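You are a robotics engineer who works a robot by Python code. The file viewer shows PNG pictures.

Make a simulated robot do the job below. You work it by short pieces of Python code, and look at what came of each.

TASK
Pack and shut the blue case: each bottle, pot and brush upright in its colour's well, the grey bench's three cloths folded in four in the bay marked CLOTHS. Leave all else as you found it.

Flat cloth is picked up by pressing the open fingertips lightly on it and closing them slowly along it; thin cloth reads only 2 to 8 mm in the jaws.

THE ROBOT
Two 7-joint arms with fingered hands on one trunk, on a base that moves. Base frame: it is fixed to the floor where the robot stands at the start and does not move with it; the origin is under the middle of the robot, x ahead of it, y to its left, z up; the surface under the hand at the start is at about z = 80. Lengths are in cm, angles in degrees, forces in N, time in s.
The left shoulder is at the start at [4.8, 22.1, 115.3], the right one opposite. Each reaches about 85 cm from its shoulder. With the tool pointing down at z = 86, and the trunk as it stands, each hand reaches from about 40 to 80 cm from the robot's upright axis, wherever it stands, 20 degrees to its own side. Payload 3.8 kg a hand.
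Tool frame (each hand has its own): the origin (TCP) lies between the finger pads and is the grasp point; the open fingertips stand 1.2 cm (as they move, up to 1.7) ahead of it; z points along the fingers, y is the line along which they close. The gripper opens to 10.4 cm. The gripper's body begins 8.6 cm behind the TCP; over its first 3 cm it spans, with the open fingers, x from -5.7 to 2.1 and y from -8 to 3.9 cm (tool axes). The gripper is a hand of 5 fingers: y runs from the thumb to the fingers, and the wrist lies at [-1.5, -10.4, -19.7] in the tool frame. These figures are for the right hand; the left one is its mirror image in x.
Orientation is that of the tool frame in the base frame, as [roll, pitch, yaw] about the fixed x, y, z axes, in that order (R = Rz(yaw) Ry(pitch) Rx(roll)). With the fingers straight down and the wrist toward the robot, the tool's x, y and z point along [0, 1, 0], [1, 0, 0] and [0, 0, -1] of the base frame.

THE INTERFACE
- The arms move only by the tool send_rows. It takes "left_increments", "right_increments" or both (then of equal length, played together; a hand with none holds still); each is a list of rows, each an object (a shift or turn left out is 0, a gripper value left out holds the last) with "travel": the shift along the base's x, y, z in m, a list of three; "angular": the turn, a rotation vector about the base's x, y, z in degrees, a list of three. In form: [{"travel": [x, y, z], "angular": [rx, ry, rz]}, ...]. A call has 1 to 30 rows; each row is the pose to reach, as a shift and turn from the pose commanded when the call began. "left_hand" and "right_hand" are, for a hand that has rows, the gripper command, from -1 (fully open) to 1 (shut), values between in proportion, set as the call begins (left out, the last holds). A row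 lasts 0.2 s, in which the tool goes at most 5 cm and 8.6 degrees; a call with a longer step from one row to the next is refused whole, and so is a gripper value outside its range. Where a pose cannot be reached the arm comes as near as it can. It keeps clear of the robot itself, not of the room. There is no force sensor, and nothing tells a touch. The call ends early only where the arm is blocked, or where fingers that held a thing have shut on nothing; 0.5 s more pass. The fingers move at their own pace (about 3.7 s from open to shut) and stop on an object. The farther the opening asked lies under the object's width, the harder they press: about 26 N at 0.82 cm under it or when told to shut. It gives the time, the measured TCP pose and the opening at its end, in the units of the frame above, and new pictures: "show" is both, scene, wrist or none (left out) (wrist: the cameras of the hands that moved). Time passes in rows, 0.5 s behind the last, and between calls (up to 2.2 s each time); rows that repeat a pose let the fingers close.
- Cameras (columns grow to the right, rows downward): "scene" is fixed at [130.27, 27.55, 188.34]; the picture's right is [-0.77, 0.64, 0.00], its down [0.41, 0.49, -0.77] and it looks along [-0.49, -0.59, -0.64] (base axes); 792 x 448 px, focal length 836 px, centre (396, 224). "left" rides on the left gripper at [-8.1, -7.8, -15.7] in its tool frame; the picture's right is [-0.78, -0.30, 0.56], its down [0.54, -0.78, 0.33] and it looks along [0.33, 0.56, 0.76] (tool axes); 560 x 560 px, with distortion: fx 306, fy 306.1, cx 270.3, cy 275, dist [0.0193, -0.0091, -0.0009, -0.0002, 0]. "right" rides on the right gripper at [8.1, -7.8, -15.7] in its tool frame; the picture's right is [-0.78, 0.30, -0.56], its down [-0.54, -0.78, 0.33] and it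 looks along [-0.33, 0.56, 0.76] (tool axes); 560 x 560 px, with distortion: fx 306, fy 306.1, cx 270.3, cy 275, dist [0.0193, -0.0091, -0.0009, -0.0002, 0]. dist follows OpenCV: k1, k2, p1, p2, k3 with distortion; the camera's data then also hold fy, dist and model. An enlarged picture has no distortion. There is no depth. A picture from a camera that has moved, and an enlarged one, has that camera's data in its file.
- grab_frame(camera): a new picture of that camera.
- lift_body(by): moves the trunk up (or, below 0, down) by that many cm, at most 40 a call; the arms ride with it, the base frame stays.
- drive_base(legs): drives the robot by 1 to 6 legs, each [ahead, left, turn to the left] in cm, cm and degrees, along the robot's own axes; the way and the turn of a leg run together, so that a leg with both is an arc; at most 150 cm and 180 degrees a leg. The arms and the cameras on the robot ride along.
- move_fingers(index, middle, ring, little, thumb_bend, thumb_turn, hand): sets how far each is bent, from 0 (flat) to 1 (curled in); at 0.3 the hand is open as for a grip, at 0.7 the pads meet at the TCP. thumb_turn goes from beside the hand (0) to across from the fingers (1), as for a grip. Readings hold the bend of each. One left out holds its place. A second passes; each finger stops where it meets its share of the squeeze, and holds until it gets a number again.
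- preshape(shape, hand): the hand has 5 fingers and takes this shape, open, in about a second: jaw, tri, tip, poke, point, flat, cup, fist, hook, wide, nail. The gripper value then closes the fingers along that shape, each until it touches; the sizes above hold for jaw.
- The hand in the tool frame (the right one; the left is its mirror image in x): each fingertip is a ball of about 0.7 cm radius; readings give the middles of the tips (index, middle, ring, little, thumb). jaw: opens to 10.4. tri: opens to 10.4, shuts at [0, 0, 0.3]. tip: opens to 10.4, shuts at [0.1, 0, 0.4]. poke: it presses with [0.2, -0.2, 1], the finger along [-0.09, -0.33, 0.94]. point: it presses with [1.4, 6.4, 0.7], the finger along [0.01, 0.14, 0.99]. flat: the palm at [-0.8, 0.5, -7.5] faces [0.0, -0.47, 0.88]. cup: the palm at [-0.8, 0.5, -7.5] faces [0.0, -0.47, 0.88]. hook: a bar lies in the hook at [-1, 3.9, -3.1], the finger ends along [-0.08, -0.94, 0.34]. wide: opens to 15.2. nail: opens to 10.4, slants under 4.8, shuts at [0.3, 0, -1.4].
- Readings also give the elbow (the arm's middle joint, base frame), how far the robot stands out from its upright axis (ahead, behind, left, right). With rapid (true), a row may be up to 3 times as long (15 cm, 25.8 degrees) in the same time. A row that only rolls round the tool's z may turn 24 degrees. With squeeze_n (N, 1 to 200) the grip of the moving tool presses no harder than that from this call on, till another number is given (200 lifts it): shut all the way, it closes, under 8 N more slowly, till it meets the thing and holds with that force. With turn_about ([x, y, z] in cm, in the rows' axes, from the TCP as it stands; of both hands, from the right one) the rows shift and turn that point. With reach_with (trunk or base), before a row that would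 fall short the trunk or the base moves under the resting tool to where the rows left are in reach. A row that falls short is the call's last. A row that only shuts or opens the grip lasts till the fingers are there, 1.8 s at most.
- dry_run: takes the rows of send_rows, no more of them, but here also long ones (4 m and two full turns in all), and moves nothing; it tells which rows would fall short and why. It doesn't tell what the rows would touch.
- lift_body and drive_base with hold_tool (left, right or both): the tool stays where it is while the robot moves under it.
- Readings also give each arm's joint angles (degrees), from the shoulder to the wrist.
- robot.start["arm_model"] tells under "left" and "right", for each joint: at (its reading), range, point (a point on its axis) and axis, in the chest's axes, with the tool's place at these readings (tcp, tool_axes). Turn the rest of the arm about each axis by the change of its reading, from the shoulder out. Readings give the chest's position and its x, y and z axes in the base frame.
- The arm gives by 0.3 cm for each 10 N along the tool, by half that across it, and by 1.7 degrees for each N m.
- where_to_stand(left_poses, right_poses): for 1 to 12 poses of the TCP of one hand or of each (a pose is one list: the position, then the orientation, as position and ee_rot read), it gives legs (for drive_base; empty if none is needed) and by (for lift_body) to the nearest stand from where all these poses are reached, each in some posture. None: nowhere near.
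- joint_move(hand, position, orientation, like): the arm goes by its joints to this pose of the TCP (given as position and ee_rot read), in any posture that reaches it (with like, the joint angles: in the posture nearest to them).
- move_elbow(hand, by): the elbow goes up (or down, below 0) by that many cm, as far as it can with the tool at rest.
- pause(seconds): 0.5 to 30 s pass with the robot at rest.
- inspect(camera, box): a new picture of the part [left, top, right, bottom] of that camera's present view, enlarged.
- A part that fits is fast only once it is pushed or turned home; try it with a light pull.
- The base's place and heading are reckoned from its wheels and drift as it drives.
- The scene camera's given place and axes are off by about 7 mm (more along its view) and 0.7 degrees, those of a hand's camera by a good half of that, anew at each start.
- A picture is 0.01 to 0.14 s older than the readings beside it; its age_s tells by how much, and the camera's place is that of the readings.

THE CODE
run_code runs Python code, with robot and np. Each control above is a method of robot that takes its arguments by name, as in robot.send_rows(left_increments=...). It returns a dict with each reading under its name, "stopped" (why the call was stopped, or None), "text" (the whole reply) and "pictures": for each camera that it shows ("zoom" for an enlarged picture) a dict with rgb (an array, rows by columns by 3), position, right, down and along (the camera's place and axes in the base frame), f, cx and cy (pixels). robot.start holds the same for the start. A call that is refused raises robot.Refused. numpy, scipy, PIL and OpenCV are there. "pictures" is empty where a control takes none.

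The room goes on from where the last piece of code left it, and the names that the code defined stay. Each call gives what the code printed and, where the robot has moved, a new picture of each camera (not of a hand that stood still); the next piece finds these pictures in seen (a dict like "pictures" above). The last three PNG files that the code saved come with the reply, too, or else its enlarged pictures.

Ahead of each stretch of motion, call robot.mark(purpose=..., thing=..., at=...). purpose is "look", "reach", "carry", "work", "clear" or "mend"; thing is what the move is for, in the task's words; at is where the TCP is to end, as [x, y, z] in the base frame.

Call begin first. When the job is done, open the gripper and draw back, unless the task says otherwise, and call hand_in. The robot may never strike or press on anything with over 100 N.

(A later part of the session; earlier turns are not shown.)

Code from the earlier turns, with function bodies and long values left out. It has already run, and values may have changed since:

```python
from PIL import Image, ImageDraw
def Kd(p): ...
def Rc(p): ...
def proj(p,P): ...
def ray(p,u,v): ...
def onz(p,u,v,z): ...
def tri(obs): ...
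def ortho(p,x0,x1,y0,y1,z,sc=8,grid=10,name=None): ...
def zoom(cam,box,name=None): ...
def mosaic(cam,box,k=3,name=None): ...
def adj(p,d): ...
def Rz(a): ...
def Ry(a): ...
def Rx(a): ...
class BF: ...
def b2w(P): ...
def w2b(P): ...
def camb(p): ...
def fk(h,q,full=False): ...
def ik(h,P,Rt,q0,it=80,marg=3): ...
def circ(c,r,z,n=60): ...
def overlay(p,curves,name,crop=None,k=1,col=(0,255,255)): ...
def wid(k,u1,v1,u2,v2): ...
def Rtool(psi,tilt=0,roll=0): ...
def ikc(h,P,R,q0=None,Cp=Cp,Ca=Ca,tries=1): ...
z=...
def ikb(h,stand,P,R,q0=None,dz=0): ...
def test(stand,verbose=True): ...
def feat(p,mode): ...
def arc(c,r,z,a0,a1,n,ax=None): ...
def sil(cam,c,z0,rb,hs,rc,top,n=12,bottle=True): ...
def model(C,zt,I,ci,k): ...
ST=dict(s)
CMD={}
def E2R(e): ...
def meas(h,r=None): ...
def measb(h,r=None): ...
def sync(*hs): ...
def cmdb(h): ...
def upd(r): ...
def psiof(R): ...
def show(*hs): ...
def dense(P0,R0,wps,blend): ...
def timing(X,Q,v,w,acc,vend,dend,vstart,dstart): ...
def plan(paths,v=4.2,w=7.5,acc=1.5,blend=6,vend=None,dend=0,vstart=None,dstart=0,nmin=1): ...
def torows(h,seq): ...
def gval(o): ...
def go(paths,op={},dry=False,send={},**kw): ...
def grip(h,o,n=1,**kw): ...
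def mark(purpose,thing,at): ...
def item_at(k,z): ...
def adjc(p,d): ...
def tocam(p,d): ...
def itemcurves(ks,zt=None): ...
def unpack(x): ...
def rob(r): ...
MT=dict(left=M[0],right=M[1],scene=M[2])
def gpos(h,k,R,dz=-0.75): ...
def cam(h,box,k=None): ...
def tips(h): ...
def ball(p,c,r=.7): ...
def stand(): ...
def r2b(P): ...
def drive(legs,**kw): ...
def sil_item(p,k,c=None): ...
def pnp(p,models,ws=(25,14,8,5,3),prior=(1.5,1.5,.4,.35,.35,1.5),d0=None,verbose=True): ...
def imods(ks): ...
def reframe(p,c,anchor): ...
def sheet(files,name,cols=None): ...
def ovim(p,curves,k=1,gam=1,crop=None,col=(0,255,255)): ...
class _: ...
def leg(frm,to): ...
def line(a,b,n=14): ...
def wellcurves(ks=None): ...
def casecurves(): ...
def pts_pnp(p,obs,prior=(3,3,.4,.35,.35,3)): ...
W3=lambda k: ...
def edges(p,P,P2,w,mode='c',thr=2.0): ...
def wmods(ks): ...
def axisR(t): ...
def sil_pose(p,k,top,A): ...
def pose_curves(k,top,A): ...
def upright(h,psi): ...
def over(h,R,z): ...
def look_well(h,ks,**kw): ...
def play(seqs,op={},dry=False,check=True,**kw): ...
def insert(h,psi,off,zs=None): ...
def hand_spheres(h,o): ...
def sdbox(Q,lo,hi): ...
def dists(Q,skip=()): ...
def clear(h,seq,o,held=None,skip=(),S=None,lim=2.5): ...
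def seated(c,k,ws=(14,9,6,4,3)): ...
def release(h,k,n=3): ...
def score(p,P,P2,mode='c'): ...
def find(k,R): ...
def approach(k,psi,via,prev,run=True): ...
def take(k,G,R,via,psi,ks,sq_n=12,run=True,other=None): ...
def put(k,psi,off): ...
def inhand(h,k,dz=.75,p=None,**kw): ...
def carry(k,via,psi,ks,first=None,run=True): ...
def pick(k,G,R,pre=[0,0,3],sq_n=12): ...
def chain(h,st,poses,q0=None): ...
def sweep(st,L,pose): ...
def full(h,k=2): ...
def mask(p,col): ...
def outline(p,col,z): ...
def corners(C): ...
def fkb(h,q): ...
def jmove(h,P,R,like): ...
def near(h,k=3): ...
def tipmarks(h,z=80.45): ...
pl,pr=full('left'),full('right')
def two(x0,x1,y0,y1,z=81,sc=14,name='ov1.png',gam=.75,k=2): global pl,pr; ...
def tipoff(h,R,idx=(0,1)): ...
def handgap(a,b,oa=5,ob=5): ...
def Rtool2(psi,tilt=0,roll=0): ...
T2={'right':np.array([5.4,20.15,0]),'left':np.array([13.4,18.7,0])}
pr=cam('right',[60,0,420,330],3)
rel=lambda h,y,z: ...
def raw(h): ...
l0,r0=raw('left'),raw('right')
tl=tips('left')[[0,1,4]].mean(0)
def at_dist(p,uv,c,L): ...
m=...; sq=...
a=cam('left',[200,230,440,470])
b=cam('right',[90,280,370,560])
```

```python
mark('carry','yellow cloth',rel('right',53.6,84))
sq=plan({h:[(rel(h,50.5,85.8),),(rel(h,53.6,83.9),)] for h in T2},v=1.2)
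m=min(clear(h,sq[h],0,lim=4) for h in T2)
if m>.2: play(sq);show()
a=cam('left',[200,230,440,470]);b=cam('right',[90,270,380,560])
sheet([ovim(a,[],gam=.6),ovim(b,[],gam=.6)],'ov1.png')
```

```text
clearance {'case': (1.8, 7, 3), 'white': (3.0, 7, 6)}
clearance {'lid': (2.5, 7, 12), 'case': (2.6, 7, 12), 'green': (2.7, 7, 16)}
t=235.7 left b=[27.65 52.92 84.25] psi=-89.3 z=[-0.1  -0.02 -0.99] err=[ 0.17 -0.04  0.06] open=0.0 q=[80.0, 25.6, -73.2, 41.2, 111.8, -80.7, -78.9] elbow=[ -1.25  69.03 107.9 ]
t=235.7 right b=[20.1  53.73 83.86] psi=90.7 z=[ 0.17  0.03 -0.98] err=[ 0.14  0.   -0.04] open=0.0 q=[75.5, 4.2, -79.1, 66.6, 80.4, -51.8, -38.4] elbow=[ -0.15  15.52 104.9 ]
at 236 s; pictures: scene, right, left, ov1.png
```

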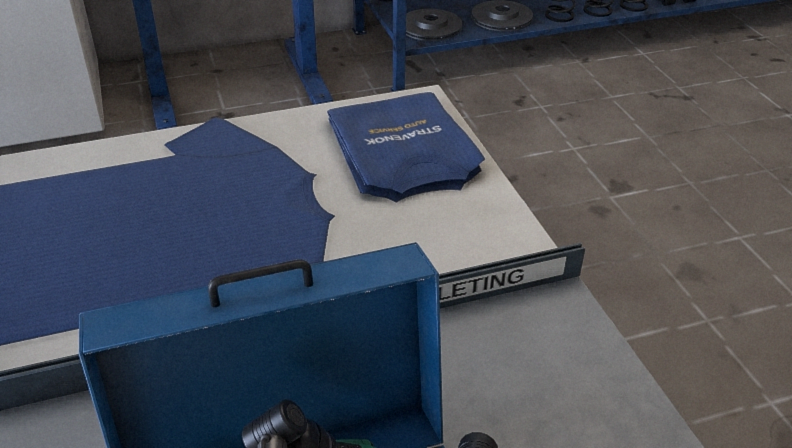

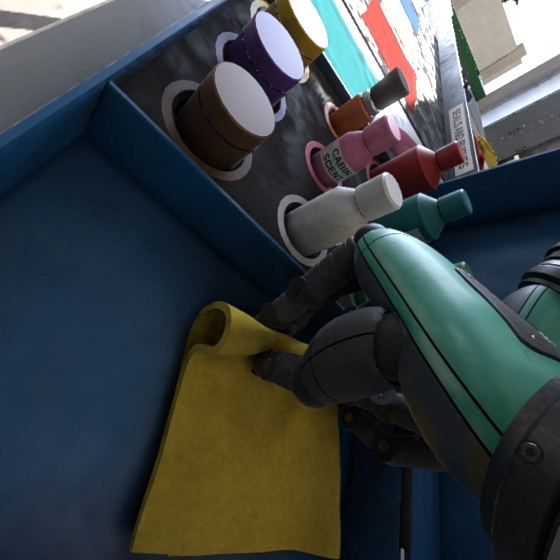

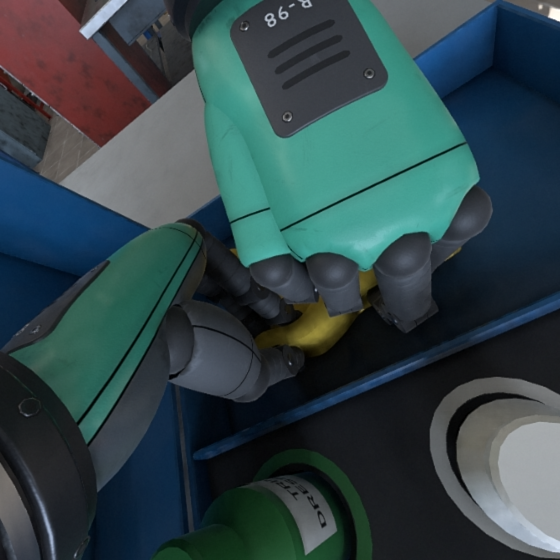

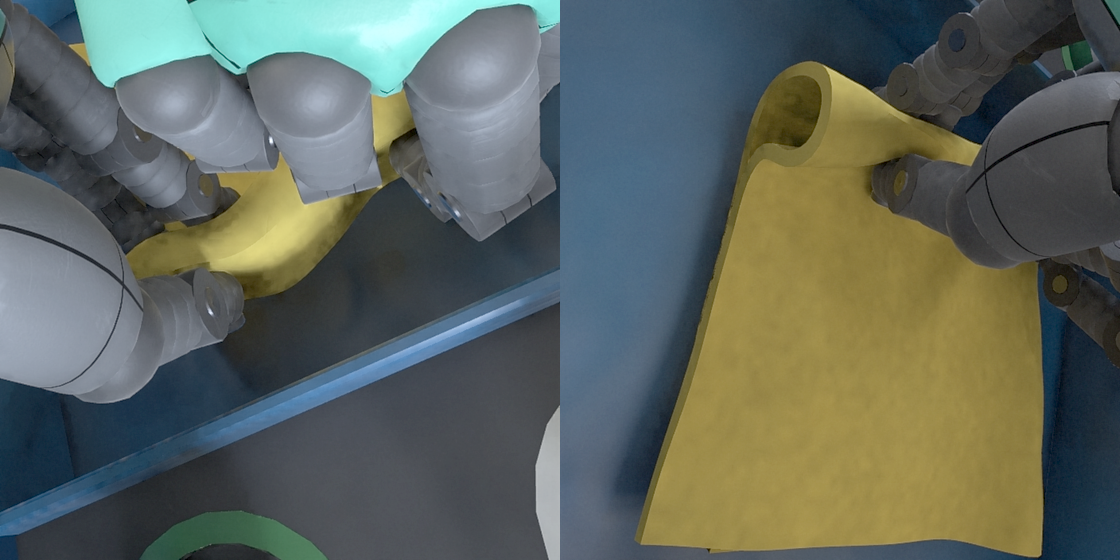

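```python
mark('clear','yellow cloth',[10,40,100])
C_={h:cmdb(h) for h in T2}
sq={h:[(C_[h][0]+[0,0,z],C_[h][1]) for z in(.15,.3,.5,.8,1.2)] for h in T2}
min(clear(h,sq[h],2.8,lim=4) for h in T2);play(sq,{'left':2.8,'right':2.8})
sq=plan({'right':[(C_['right'][0]+[0,0,6],),([17,47,97],Rtool2(70,0,-5)),([15,36,101],Rtool(20))],'left':[(C_['left'][0]+[0,0,6],),([26,57,98],Rtool2(-70,0,-3)),([20,66,102],Rtool(-20))]},vstart=1.5,dstart=2,v=3.5)
m=min([clear(h,sq[h],3.5,lim=4) for h in T2]+[handgap(sq['right'],sq['left'],3.5,3.5)])
if m>1.2: play(sq,{'left':4.5,'right':4.5});show();two(3,37,37,62,82,17)
```

```text
clearance {'case': (0.4, 0, 3), 'white': (2.2, 0, 6)}
clearance {'lid': (2.6, 0, 12), 'case': (1.4, 0, 14), 'green': (2.7, 0, 15)}
clearance {'case': (1.5, 0, 0), 'white': (2.5, 0, 6)}
clearance {'case': (2.3, 0, 2), 'green': (3.3, 0, 15), 'lid': (3.4, 2, 23)}
hand gap 1.9 (np.int64(12), np.int64(15))
t=240.4 left b=[ 20.02  66.13 102.05] psi=-19.8 z=[ 0.  0. -1.] err=[ 0.11 -0.06  0.05] open=4.33 q=[93.2, 75.6, -74.6, 109.5, 83.3, -64.8, 15.1] elbow=[-17.83  86.47 115.51]
t=240.4 right b=[ 15.    36.09 101.01] psi=20.0 z=[-0.  0. -1.] err=[ 0.08 -0.03  0.01] open=4.37 q=[90.3, 35.6, -73.6, 117.2, 58.4, -84.4, 58.8] elbow=[ -2.2    0.03 113.11]
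at 240 s; pictures: scene, right, left, ov1.png
```

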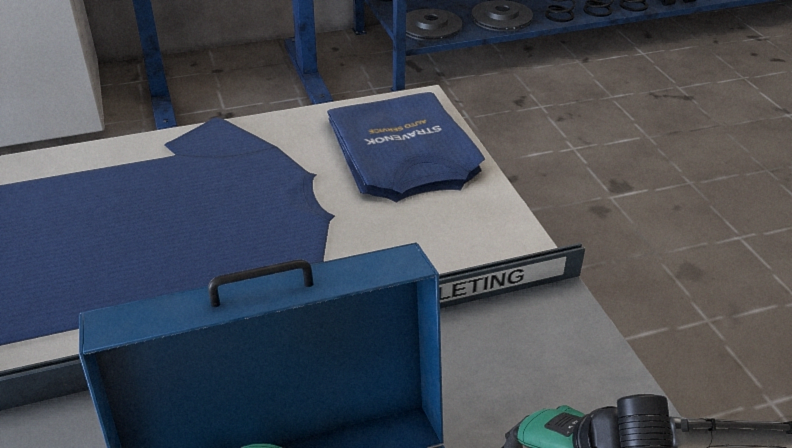

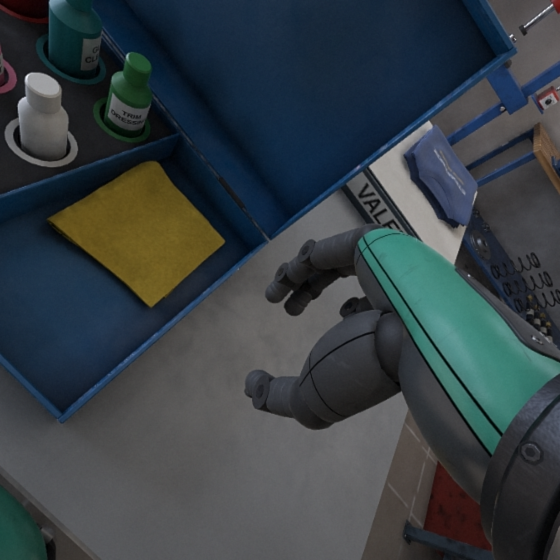

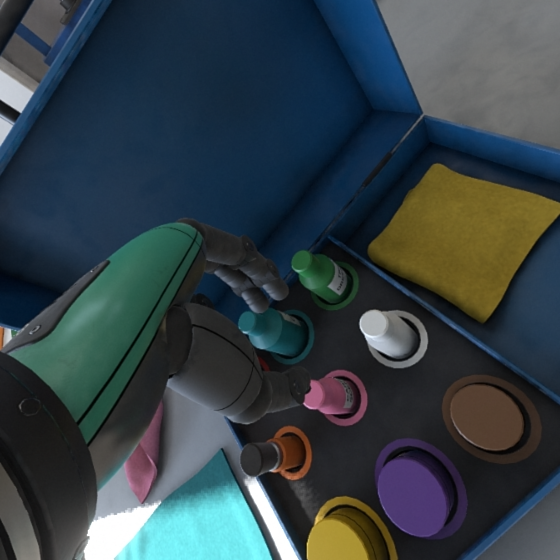

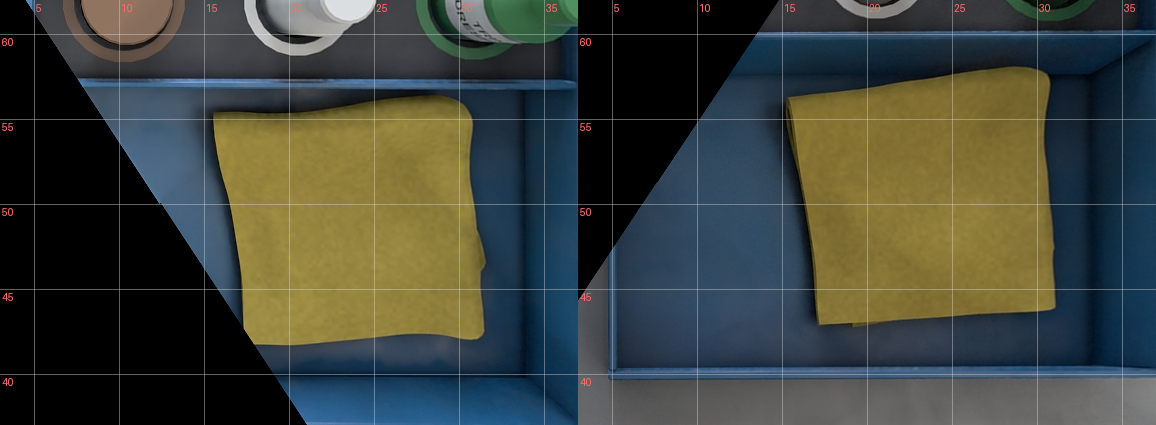

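```python
sheet([ovim(cam('left',[355,150,485,280]),[],gam=.55),ovim(cam('right',[35,150,235,320]),[],gam=.55)],'ov1.png')
```

```text
at 240 s; pictures: ov1.png
```

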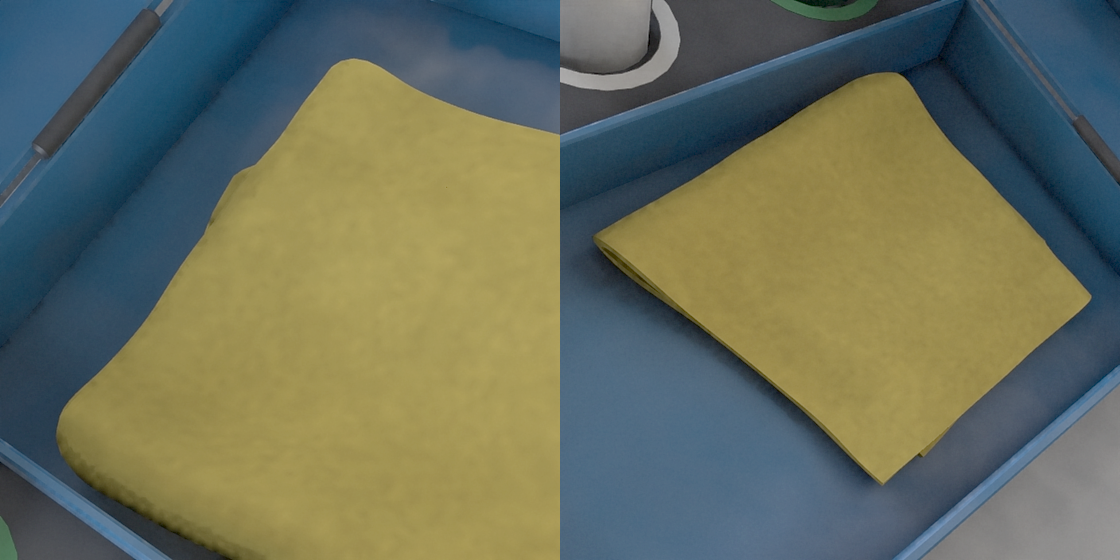

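```python
mark('reach','teal cloth',[16,95,81.5])
drive([leg(stand(),[-42,104.5,-2])]);show()
two(-3,60,82,130,80.45,11)
for p in(pl,pr): print(corners(outline(p,'teal',80.45)))
```

```text
stand [-41.74 105.02  -1.83] [165.59, 23.12, -112.1] [59.0, 35.0, 56.0, 44.0]
t=245.1 left b=[ 11.85 132.32 102.02] psi=-22.0 z=[ 0.  0. -1.] err=[0. 0. 0.] open=4.33 q=[93.1, 75.7, -74.6, 109.5, 83.4, -64.8, 15.0] elbow=[-25.19 154.11 115.51]
t=245.1 right b=[  5.68 102.49 101.01] psi=17.9 z=[-0.  0. -1.] err=[0. 0. 0.] open=4.37 q=[90.3, 35.5, -73.6, 117.2, 58.4, -84.4, 58.7] elbow=[-12.84  67.21 113.1 ]
{'FL': array([ 29.63, 115.86]), 'FR': array([28.49, 89.46]), 'NL': array([  3.02, 117.66]), 'NR': array([19.82, 89.43])}
{'FL': array([ 29.32, 117.1 ]), 'FR': array([27.91, 91.37]), 'NL': array([  2.89, 118.62]), 'NR': array([ 1.8 , 92.66])}
at 245 s; pictures: scene, right, left, ov1.png
```

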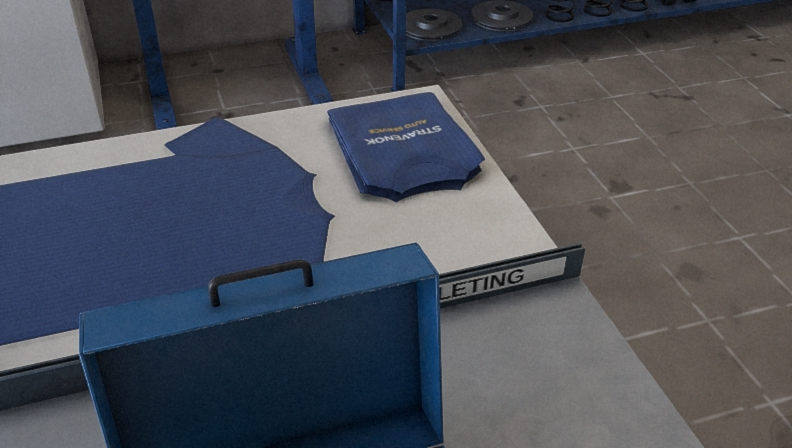

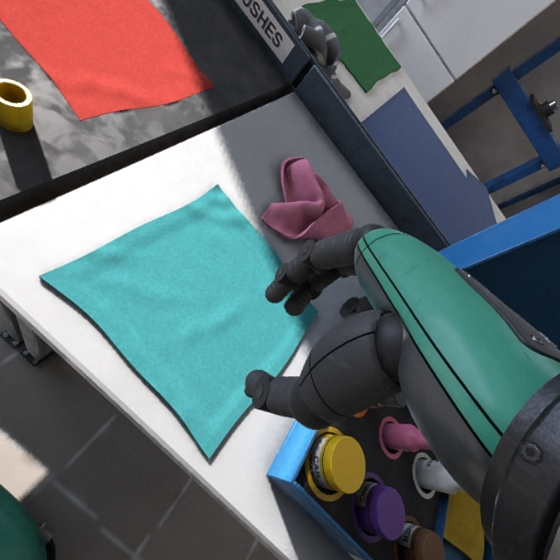

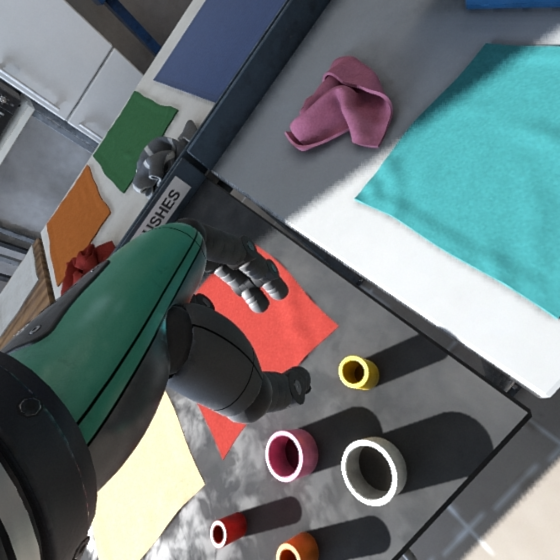

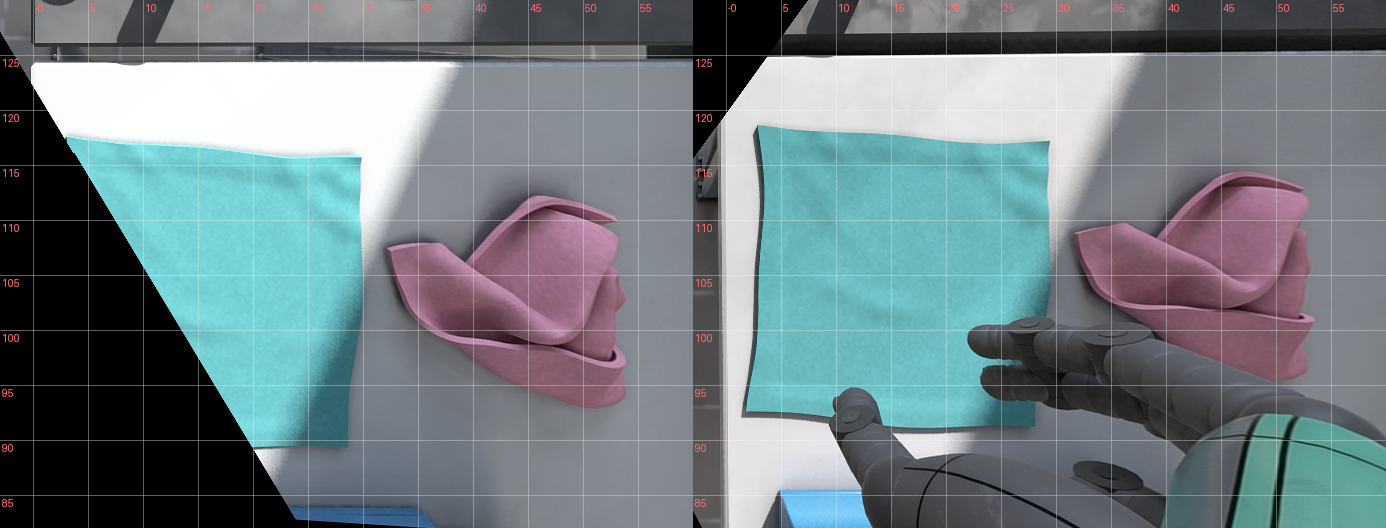

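```python
PK2=cam('left',[270,40,410,170],6);PK3=cam('right',[245,140,375,260],6)
R1={'right':Rtool2(12-3,1.6,3),'left':Rtool2(-12-3,1.6,-3)}
T1={'right':np.array([14.45,93.7,0]),'left':np.array([15.9,114.2,0])}
sq=plan({'right':[(T1['right']+[-2,1,90],R1['right']),(T1['right']+[0,0,83.6],)],'left':[(T1['left']+[-1,4,92],R1['left']),(T1['left']+[0,0,83.9],)]})
m=min([clear(h,sq[h],6,lim=4) for h in T1]+[handgap(sq['right'],sq['left'],6,6)])
mark('reach','teal cloth',T1['right']+[0,0,81.4])
if m>1.5: play(sq,{'left':6,'right':6});show()
two(-3,35,85,125,80.45,14)
for h,p in(('left',pl),('right',pr)): print(h,tips(h)[[0,1,4]].round(2).tolist(),corners(outline(p,'teal',80.45)))
```

```text
clearance {}
clearance {}
hand gap 4.0 (np.int64(24), np.int64(24))
t=247.4 left b=[ 15.89 114.21  83.91] psi=-14.9 z=[ 0.01 -0.06 -1.  ] err=[0.02 0.01 0.01] open=5.93 q=[77.9, 45.7, -85.6, 100.1, 46.6, -54.2, 53.7] elbow=[-14.25 145.02 108.2 ]
t=247.4 right b=[14.42 93.8  83.56] psi=9.1 z=[ 0.02  0.06 -1.  ] err=[ 0.11 -0.   -0.04] open=5.85 q=[72.8, 43.0, -80.5, 101.2, 41.6, -58.9, 56.6] elbow=[-16.86  64.21 106.2 ]
left [[19.24, 112.42, 83.61], [19.63, 113.95, 83.48], [12.3, 115.16, 83.48]] {'FL': array([ 44.84, 149.97]), 'FR': array([28.61, 89.56]), 'NL': array([  4.78, 117.62]), 'NR': array([18.05, 89.54])}
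right [[17.95, 95.3, 83.31], [18.18, 93.47, 83.16], [10.67, 93.27, 83.15]] {'FL': array([ 29.55, 117.5 ]), 'FR': array([28.13, 93.28]), 'NL': array([ 18.93, 117.42]), 'NR': array([ 2.85, 92.63])}
at 247 s; pictures: scene, right, left, ov1.png
```

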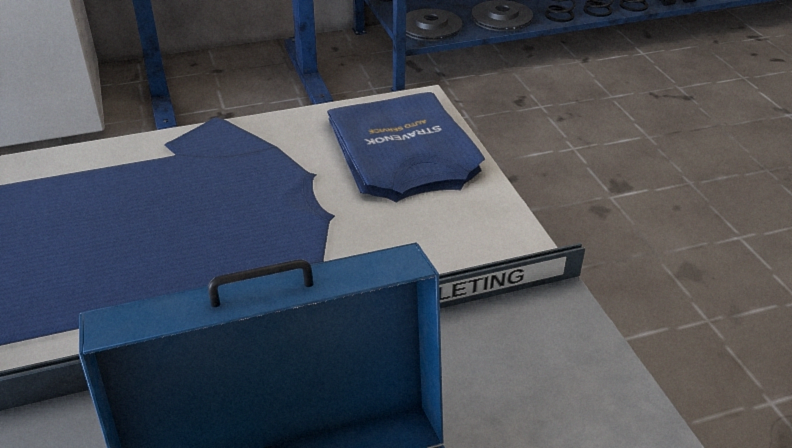

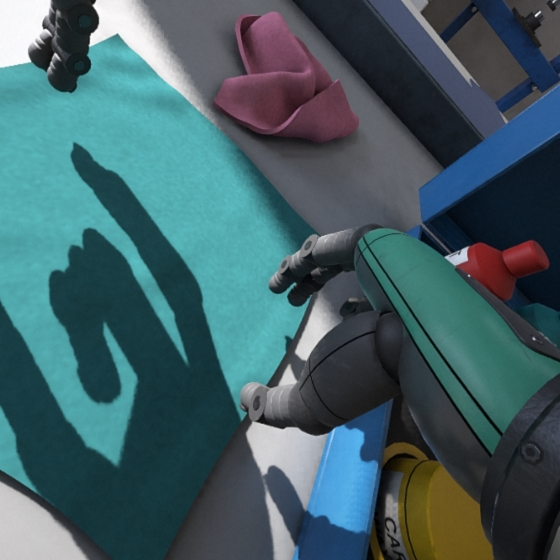

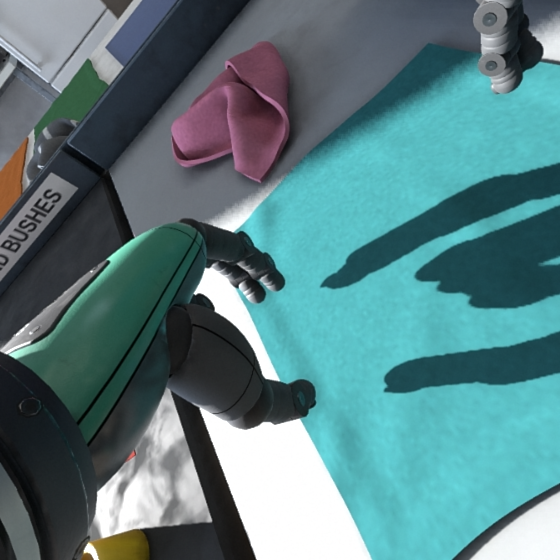

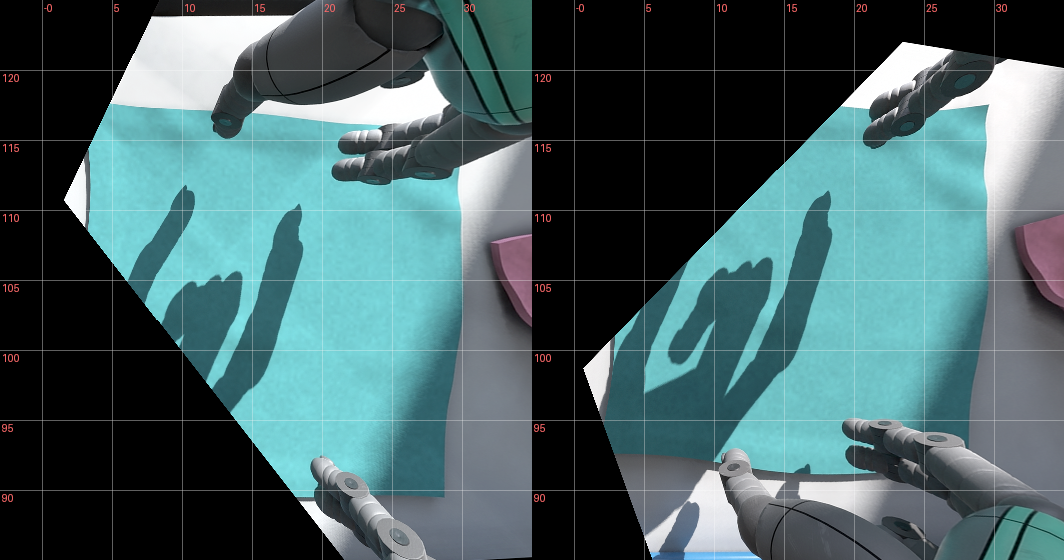

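```python
def press(T,z0,want=.33,thing='cloth'):
    e0={h:(meas(h)[0]-CMD[h][0])[2] for h in T}
    mark('work',thing,np.r_[T[list(T)[0]][:2],z0[list(T)[0]]])
    go({h:[(np.r_[T[h][:2],z0[h]+1.0],),(np.r_[T[h][:2],z0[h]],)] for h in T},v=1.0,vend=.6,dend=1,blend=.5)
    for it in range(3):
        d={h:(meas(h)[0]-CMD[h][0])[2]-e0[h] for h in T};print('deflection',{h:round(float(v),2) for h,v in d.items()},{h:round(float(measb(h)[0][2]),2) for h in T})
        if min(d.values())>.11: break
        play({h:[(cmdb(h)[0]-[0,0,.3 if d[h]<=.11 else max(0,want-d[h])],cmdb(h)[1])] for h in T})
    return {h:cmdb(h)[0]+[0,0,d[h]-want] for h in T}
def close(Z,n=15):
    play({h:[(Z[h],cmdb(h)[1])]+[(Z[h]+[0,0,.06],cmdb(h)[1])]*2 for h in Z},{h:0 for h in Z},squeeze_n=n);show(*Z);print([ST[h+'_fingertips'] for h in Z])
T1['left']+=[.2,.1,0];T1['right']+=[.25,.1,0]
Z=press(T1,{'right':81.32,'left':81.52},thing='teal cloth');close(Z)
sheet([ovim(cam('left',[220,200,460,440]),[],gam=.8),ovim(cam('right',[100,200,340,440]),[],gam=.8)],'ov1.png')
```

```text
deflection {'right': 0.3, 'left': 0.3} {'right': 81.58, 'left': 81.83}
t=252.5 right b=[14.65 94.07 81.67] psi=9.2 z=[ 0.02  0.06 -1.  ] err=[ 0.27 -0.05  0.32] open=0.0 q=[71.9, 41.7, -82.2, 98.6, 39.9, -56.3, 57.5] elbow=[-16.73  64.79 105.61]
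t=252.5 left b=[ 16.01 114.16  81.89] psi=-14.9 z=[ 0.01 -0.06 -1.  ] err=[-0.1   0.13  0.34] open=0.0 q=[75.7, 44.7, -86.0, 97.7, 44.6, -51.8, 54.0] elbow=[-14.22 144.62 107.2 ]
[[[0.99, 0.15, 0.44], [-0.68, 0.47, 0.41], [-2.52, -0.67, -6.35], [-3.61, -0.7, -6.87], [0.06, -1.36, 0.34]], [[-0.55, 0.3, 0.41], [1.0, 0.28, 0.39], [2.58, -0.68, -6.27], [3.53, -0.68, -6.86], [0.09, -1.5, 0.24]]]
at 252 s; pictures: scene, right, left, ov1.png
```

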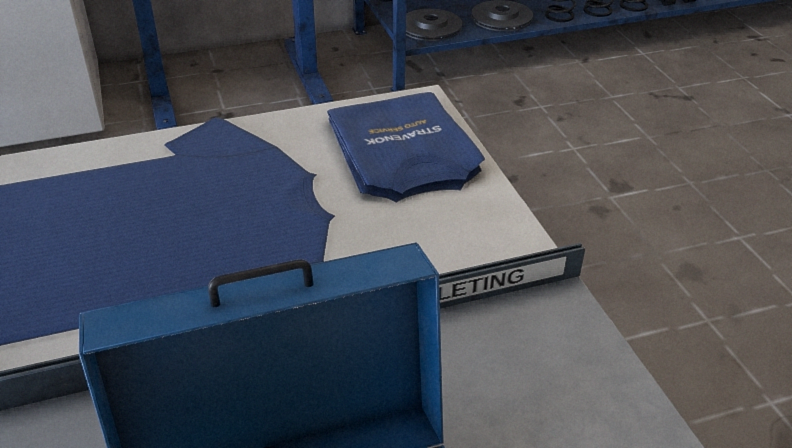

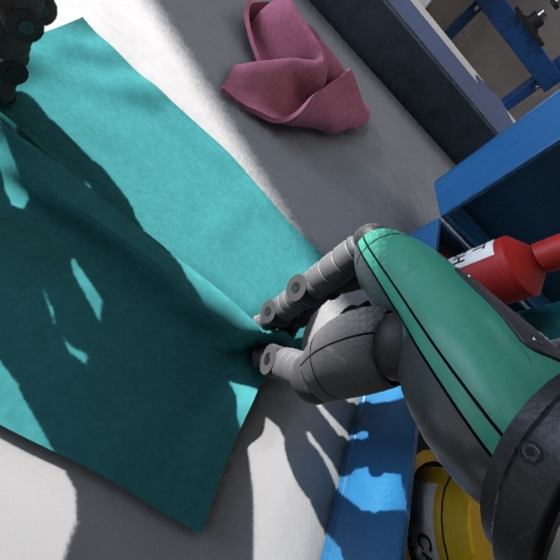

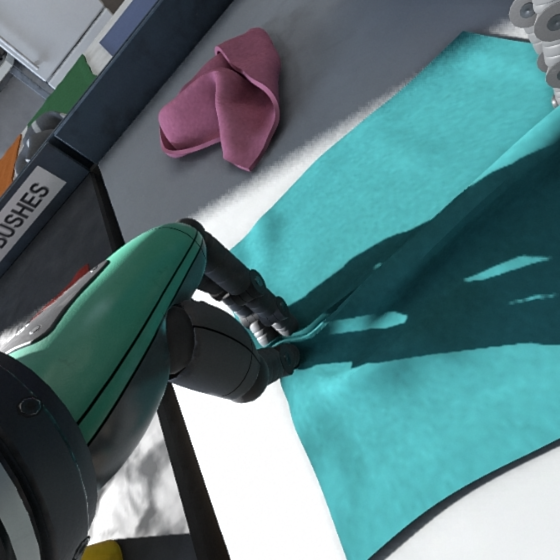

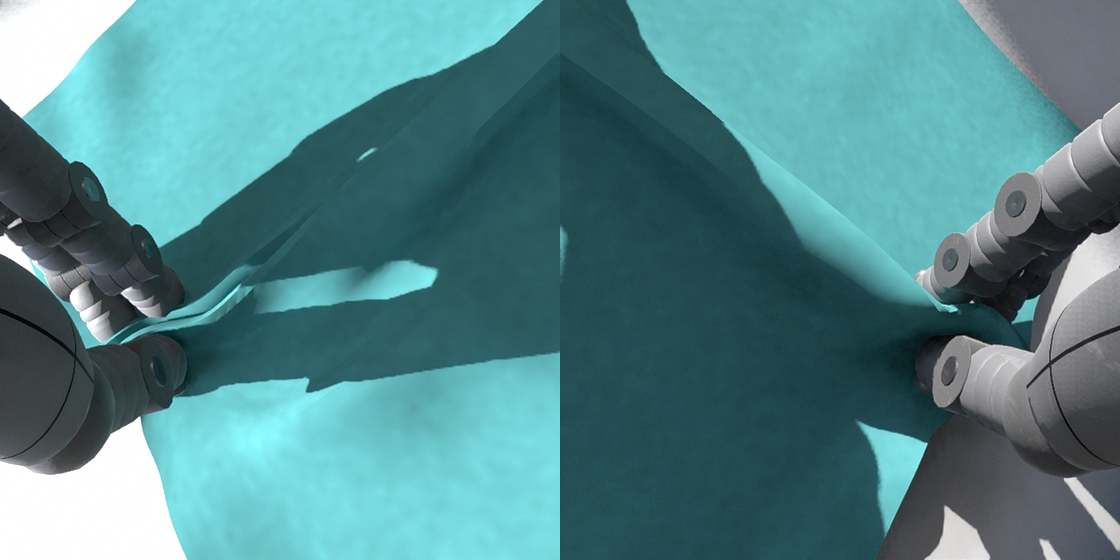

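```python
B={h:cmdb(h)[0] for h in T1};xb=(B['left'][0]+B['right'][0])/2
def relx(h,x,z,k=1): return np.array([x+(B[h][0]-xb)*k,B[h][1],z+(.25 if h=='left' else 0)])
mark('work','teal cloth',relx('right',16.5,83.2,0))
p1={h:[(relx(h,13.5,90),),(relx(h,6,94.8,.5),),(relx(h,-4,94.5,0),),(relx(h,-4.5,88,0),)] for h in T1}
p2={h:[(relx(h,2,84.8,0),),(relx(h,16.5,83.1,0),)] for h in T1}
go({h:p1[h]+p2[h] for h in T1},dry=True)
go(p1,v=2.6,vstart=1,dstart=2.5,blend=4);show()
```

```text
dry: left hand would fall short: row 8, 9 (row 8: joint 4 at its end (1 is at the shoulder); short by 1.0 cm and 0.0 degrees; another posture of the arm reaches the last pose; with reach_with the robot looks for a place from which the rows are in reach)
right hand would fall short: row 8 (row 8: joint 4 at its end (1 is at the shoulder); short by 0.4 cm and 0.0 degrees; another posture of the arm reaches the last pose; with reach_with the robot looks for a place from which the rows are in reach)
left fingertips at the last pose, as now bent (base frame): [[153.5, -34.6, 82.9], [154.8, -35.6, 82.8],
Traceback (most recent call last):
  File "code91", line 8, in <module>
    go(p1,v=2.6,vstart=1,dstart=2.5,blend=4);show()
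    ~~^^^^^^^^^^^^^^^^^^^^^^^^^^^^^^^^^^^^^^
  File "code13", line 67, in go
    def go(paths,op={},dry=False,send={},**kw): return play(plan(paths,**kw),op,dry,**send)
                                                       ~~~~^^^^^^^^^^^^^^^^^^^^^^^^^^^^^^^^
  File "code32", line 10, in play
    if 'every row is in reach' not in t: raise RuntimeError('not moved: '+t[:900])
                                         ^^^^^^^^^^^^^^^^^^^^^^^^^^^^^^^^^^^^^^^^^
RuntimeError: not moved: left hand would fall short: row 13, 14, 15, 16 (row 13: joint 4 at its end (1 is at the shoulder); short by 1.3 cm and 0.0 degrees; the last pose is in reach with the trunk moved by 5.0 cm; with reach_with the robot looks for a place from which the rows are in reach)
right hand would fall short: row 14 (row 14: joint 4 at its end (1 is at the shoulder); short by 2.5 cm and 0.0 degrees; another posture of the arm reaches the last pose; with reach_with the robot looks for a place from which the rows are in reach)
left fingertips at the last pose, as now bent (base frame): [[160.8, -14.9, 87.8], [162.1, -15.9, 87.7], [164.3, -16.0, 94.4], [165.2, -16.6, 94.8], [162.4, -13.9, 87.8]]
right fingertips at the last pose, as now bent (base frame): [[143.2, -8.3, 87.7], [141.4, -8.2, 87.6], [139.7, -6.6, 94.2], [138.6, -6.3, 94.7], [142.6, -6.7, 87.7]]
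at 252 s; pictures: scene
```

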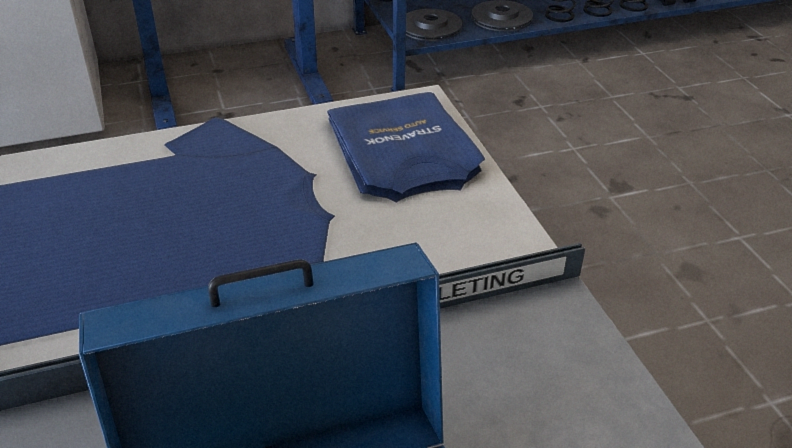

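```python
RB={'right':Ry(15)@Rtool2(12,1.6,3),'left':Ry(15)@Rtool2(-12,1.6,-3)}
p1={h:[(relx(h,13.5,90),),(relx(h,6,94.8,.5),RB[h]),(relx(h,-3.8,94.3,0),),(relx(h,-4.3,88,0),)] for h in T1}
p2={h:[(relx(h,2,84.8,0),),(relx(h,16.5,83.1,0),)] for h in T1}
go({h:p1[h]+p2[h] for h in T1},dry=True)
sq=plan({h:p1[h]+p2[h] for h in T1});m=min([clear(h,sq[h],0,lim=4) for h in T1]+[handgap(sq['right'],sq['left'],0,0)])
go(p1,v=2.6,vstart=1,dstart=2.5,blend=4);show()
```

```text
dry: every row is in reach
left fingertips at the last pose, as now bent (base frame): [[153.6, -34.6, 82.9], [154.9, -35.4, 82.7], [156.5, -37.0, 89.4], [157.4, -37.7, 89.6], [155.1, -33.5, 83.3]]
right fingertips at the last pose, as now bent (base frame): [[136.0, -27.9, 82.8], [134.2, -27.9, 82.6], [131.8, -27.9, 89.1], [130.6, -27.9, 89.6], [135.3, -26.4, 83.1]]
clearance {'case': (3.9, 0, 12)}
clearance {}
hand gap 3.9 (np.int64(24), np.int64(24))
t=256.3 left b=[ -4.31 114.36  88.19] psi=-12.2 z=[-0.24 -0.06 -0.97] err=[ 0.06 -0.01 -0.06] open=0.0 q=[80.2, 60.9, -85.1, 136.4, 56.7, -74.5, 70.6] elbow=[-19.26 150.41 110.79]
t=256.3 right b=[-4.35 93.92 87.94] psi=12.3 z=[-0.24  0.06 -0.97] err=[ 0.13  0.   -0.06] open=0.0 q=[74.2, 58.7, -79.1, 134.3, 56.2, -75.3, 64.8] elbow=[-22.07  58.77 109.1 ]
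at 257 s; pictures: scene, right, left
```

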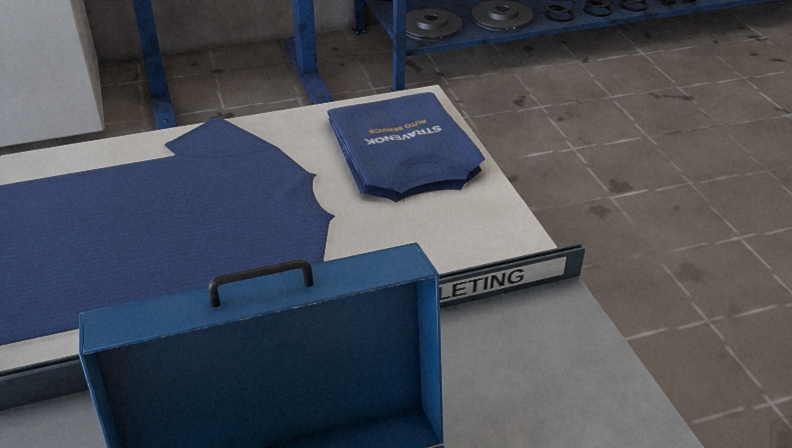

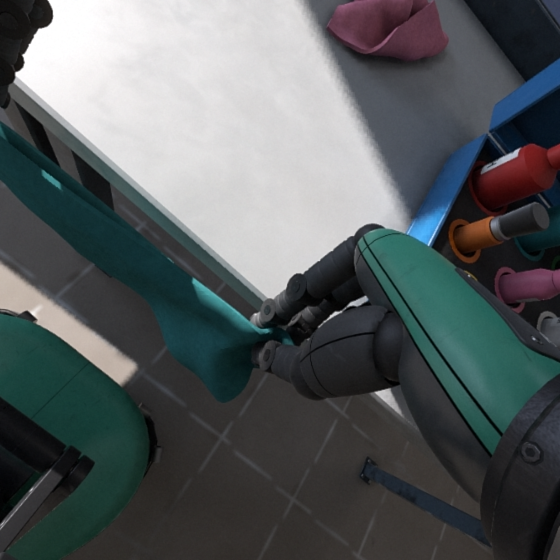

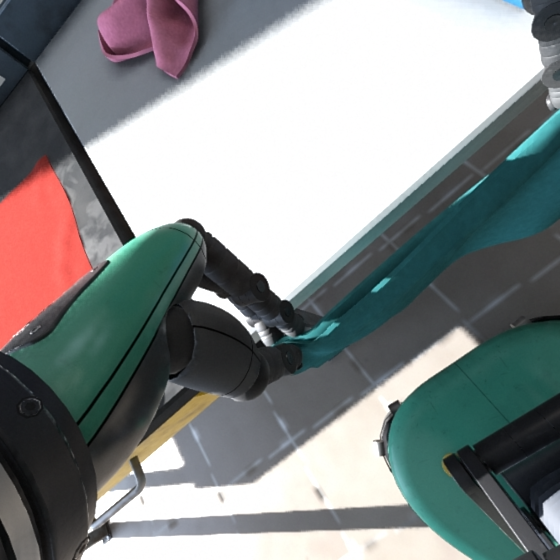

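```python
go(p2,v=2,blend=3);show()
two(-3,25,85,123,81,15)
```

```text
t=260.1 left b=[ 16.52 114.31  83.29] psi=-12.1 z=[-0.24 -0.06 -0.97] err=[ 0.   -0.02 -0.06] open=0.0 q=[81.6, 38.3, -85.5, 85.6, 66.2, -61.7, 43.5] elbow=[-11.75 141.91 108.9 ]
t=260.1 right b=[16.6  93.92 83.13] psi=12.2 z=[-0.24  0.05 -0.97] err=[ 0.07 -0.14  0.03] open=0.0 q=[77.9, 33.6, -79.7, 81.4, 64.5, -64.0, 37.6] elbow=[-13.51  68.23 107.19]
at 260 s; pictures: scene, right, left, ov1.png
```

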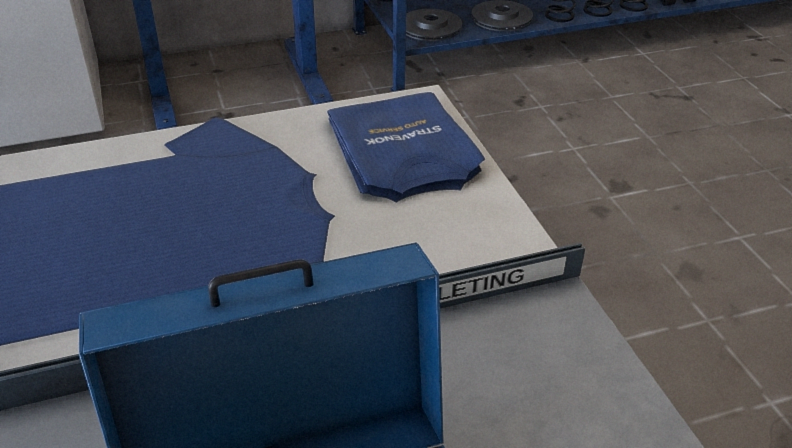

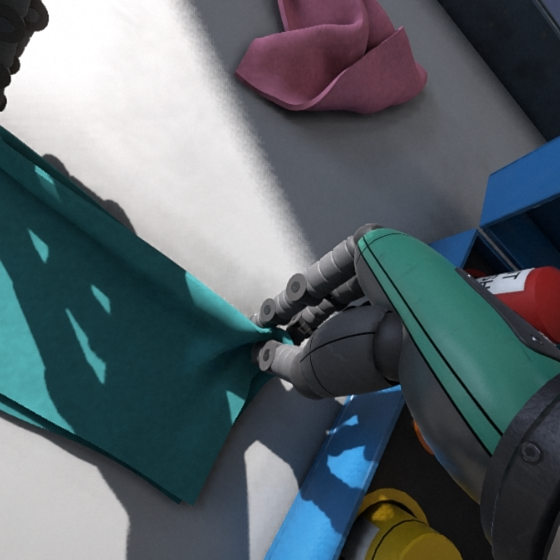

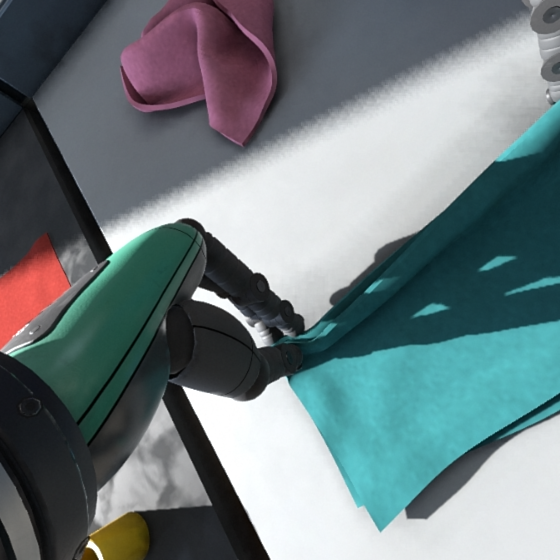

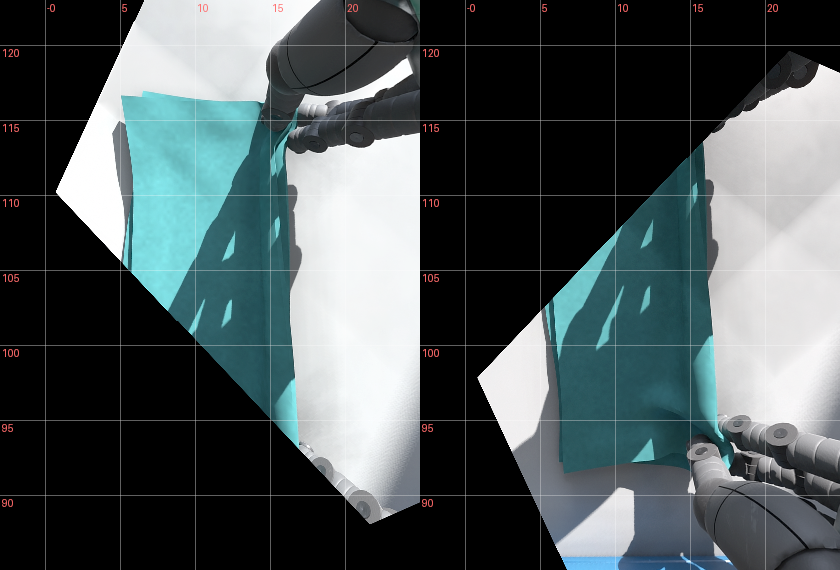

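```python
mark('clear','teal cloth',[12,96,88])
C_={h:cmdb(h) for h in T1}
play({h:[(C_[h][0]+[x,0,z],C_[h][1]) for x,z in((0,0),(.2,0),(.5,.1),(.9,.2),(1.4,.4))] for h in T1},{'left':6.5,'right':6.5})
RD={'right':Rtool2(90,1.8,-10),'left':Rtool2(-90,1.8,-6)}
T2={'right':np.array([8.6,103.8,0]),'left':np.array([16.9,102.9,0])}
mark('reach','teal cloth',T2['right']+[0,0,82])
sq=plan({'right':[(C_['right'][0]+[1.5,0,4.5],),([9,96.5,89],Rtool2(55,0,-4))],'left':[(C_['left'][0]+[1.5,0,4.5],),([17.5,112,89.3],Rtool2(-55,0,-3))]},vstart=1.5,dstart=1.5)
m=min([clear(h,sq[h],6.5,lim=4) for h in T2]+[handgap(sq['right'],sq['left'],6.5,6.5)])
if m>1.5: play(sq);show()
two(-3,25,85,123,80.9,15)
for h,p in(('left',pl),('right',pr)): print(h,corners(outline(p,'teal',80.9)))
```

```text
clearance {}
clearance {}
hand gap 3.9 (np.int64(24), np.int64(24))
t=264.7 left b=[ 17.51 112.06  89.27] psi=-54.9 z=[-0.04 -0.03 -1.  ] err=[ 0.06 -0.03 -0.03] open=6.46 q=[80.9, 40.0, -76.7, 83.3, 88.4, -55.0, -13.7] elbow=[-12.15 142.73 109.1 ]
t=264.7 right b=[ 8.96 96.66 88.94] psi=55.1 z=[ 0.06 -0.04 -1.  ] err=[ 0.16 -0.02 -0.06] open=6.42 q=[77.4, 47.8, -77.2, 107.5, 71.9, -54.6, 1.0] elbow=[-17.63  62.35 108.5 ]
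left {'FL': array([ 17.53, 116.45]), 'FR': array([19.25, 89.6 ]), 'NL': array([  5.09, 116.52]), 'NR': array([ 6.37, 90.02])}
right {'FL': array([ 18.77, 118.33]), 'FR': array([17.64, 92.66]), 'NL': array([  5.37, 117.56]), 'NR': array([ 5.89, 92.13])}
at 265 s; pictures: scene, right, left, ov1.png
```

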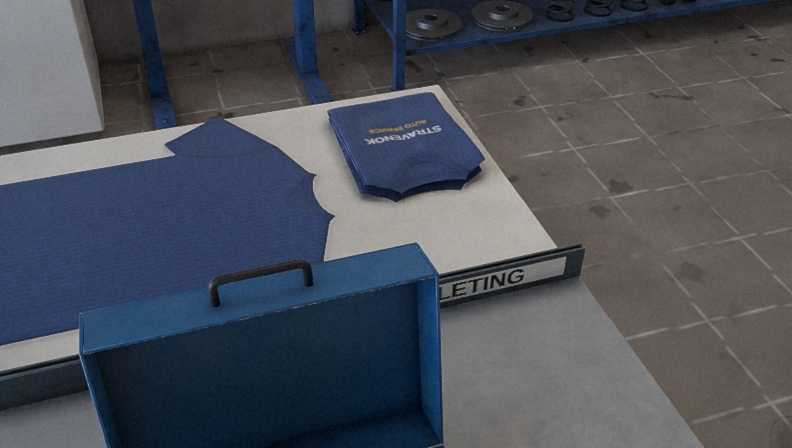

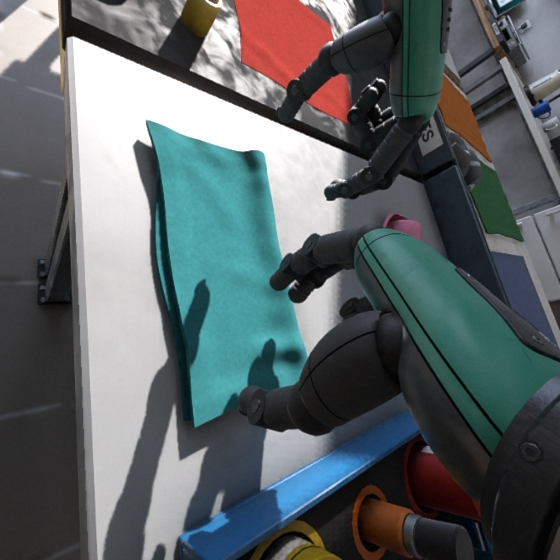

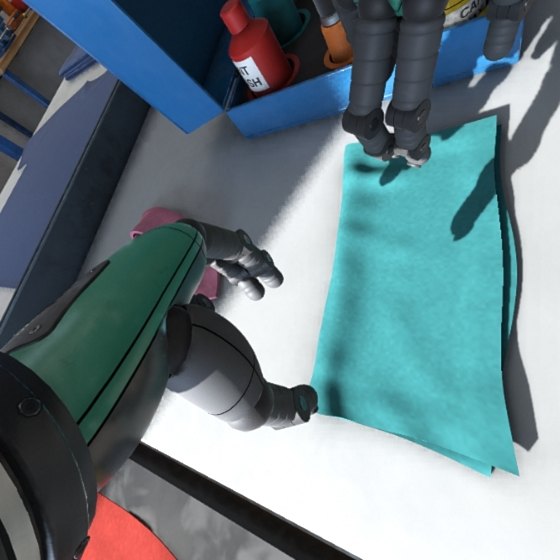

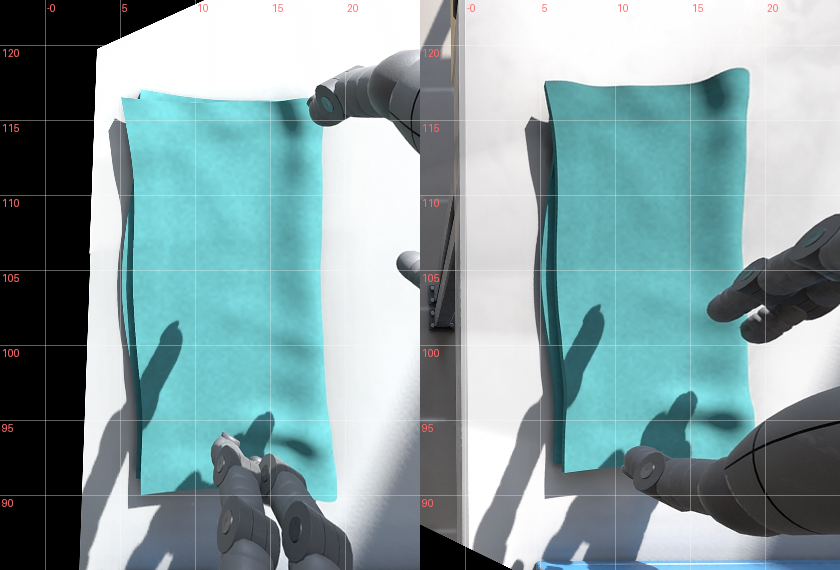

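```python
T2={'right':np.array([8.5,103.75,0]),'left':np.array([16.55,103.2,0])}
sq=plan({'right':[(T2['right']+[0,0,84.3],RD['right'])],'left':[(T2['left']+[0,0,84.6],RD['left'])]})
m=min([clear(h,sq[h],6.5,lim=4) for h in T2]+[handgap(sq['right'],sq['left'],6.5,6.5)])
if m>1.5: play(sq);show()
two(-3,25,85,123,80.9,15)
r0=raw('right');print('left index tip seen by right',tips('left')[0],proj(r0,tips('left')[[0,1,4]]))
sheet([Image.open('ov1.png'),ovim(z:=cam('right',[280,400,420,540]),[ball(z,t) for t in tips('left')[[0,1]]])],'ov1.png')
```

```text
clearance {}
clearance {}
hand gap 2.6 (np.int64(10), np.int64(7))
t=266.8 left b=[ 16.47 103.27  84.55] psi=-89.9 z=[-0.11 -0.03 -0.99] err=[ 0.09  0.05 -0.05] open=6.46 q=[77.9, 14.8, -71.9, 49.9, 104.1, -70.9, -60.7] elbow=[ -8.45 130.76 106.51]
t=266.8 right b=[  8.52 103.91  84.29] psi=90.3 z=[ 0.18  0.03 -0.98] err=[ 0.14 -0.07 -0.01] open=6.42 q=[74.1, 35.0, -79.1, 93.6, 88.7, -52.1, -44.9] elbow=[-14.45  67.59 105.7 ]
left index tip seen by right [15.55 99.23 84.38] [[328.61 455.77]
 [340.62 463.05]
 [349.36 347.63]]
at 267 s; pictures: scene, right, left, ov1.png
```

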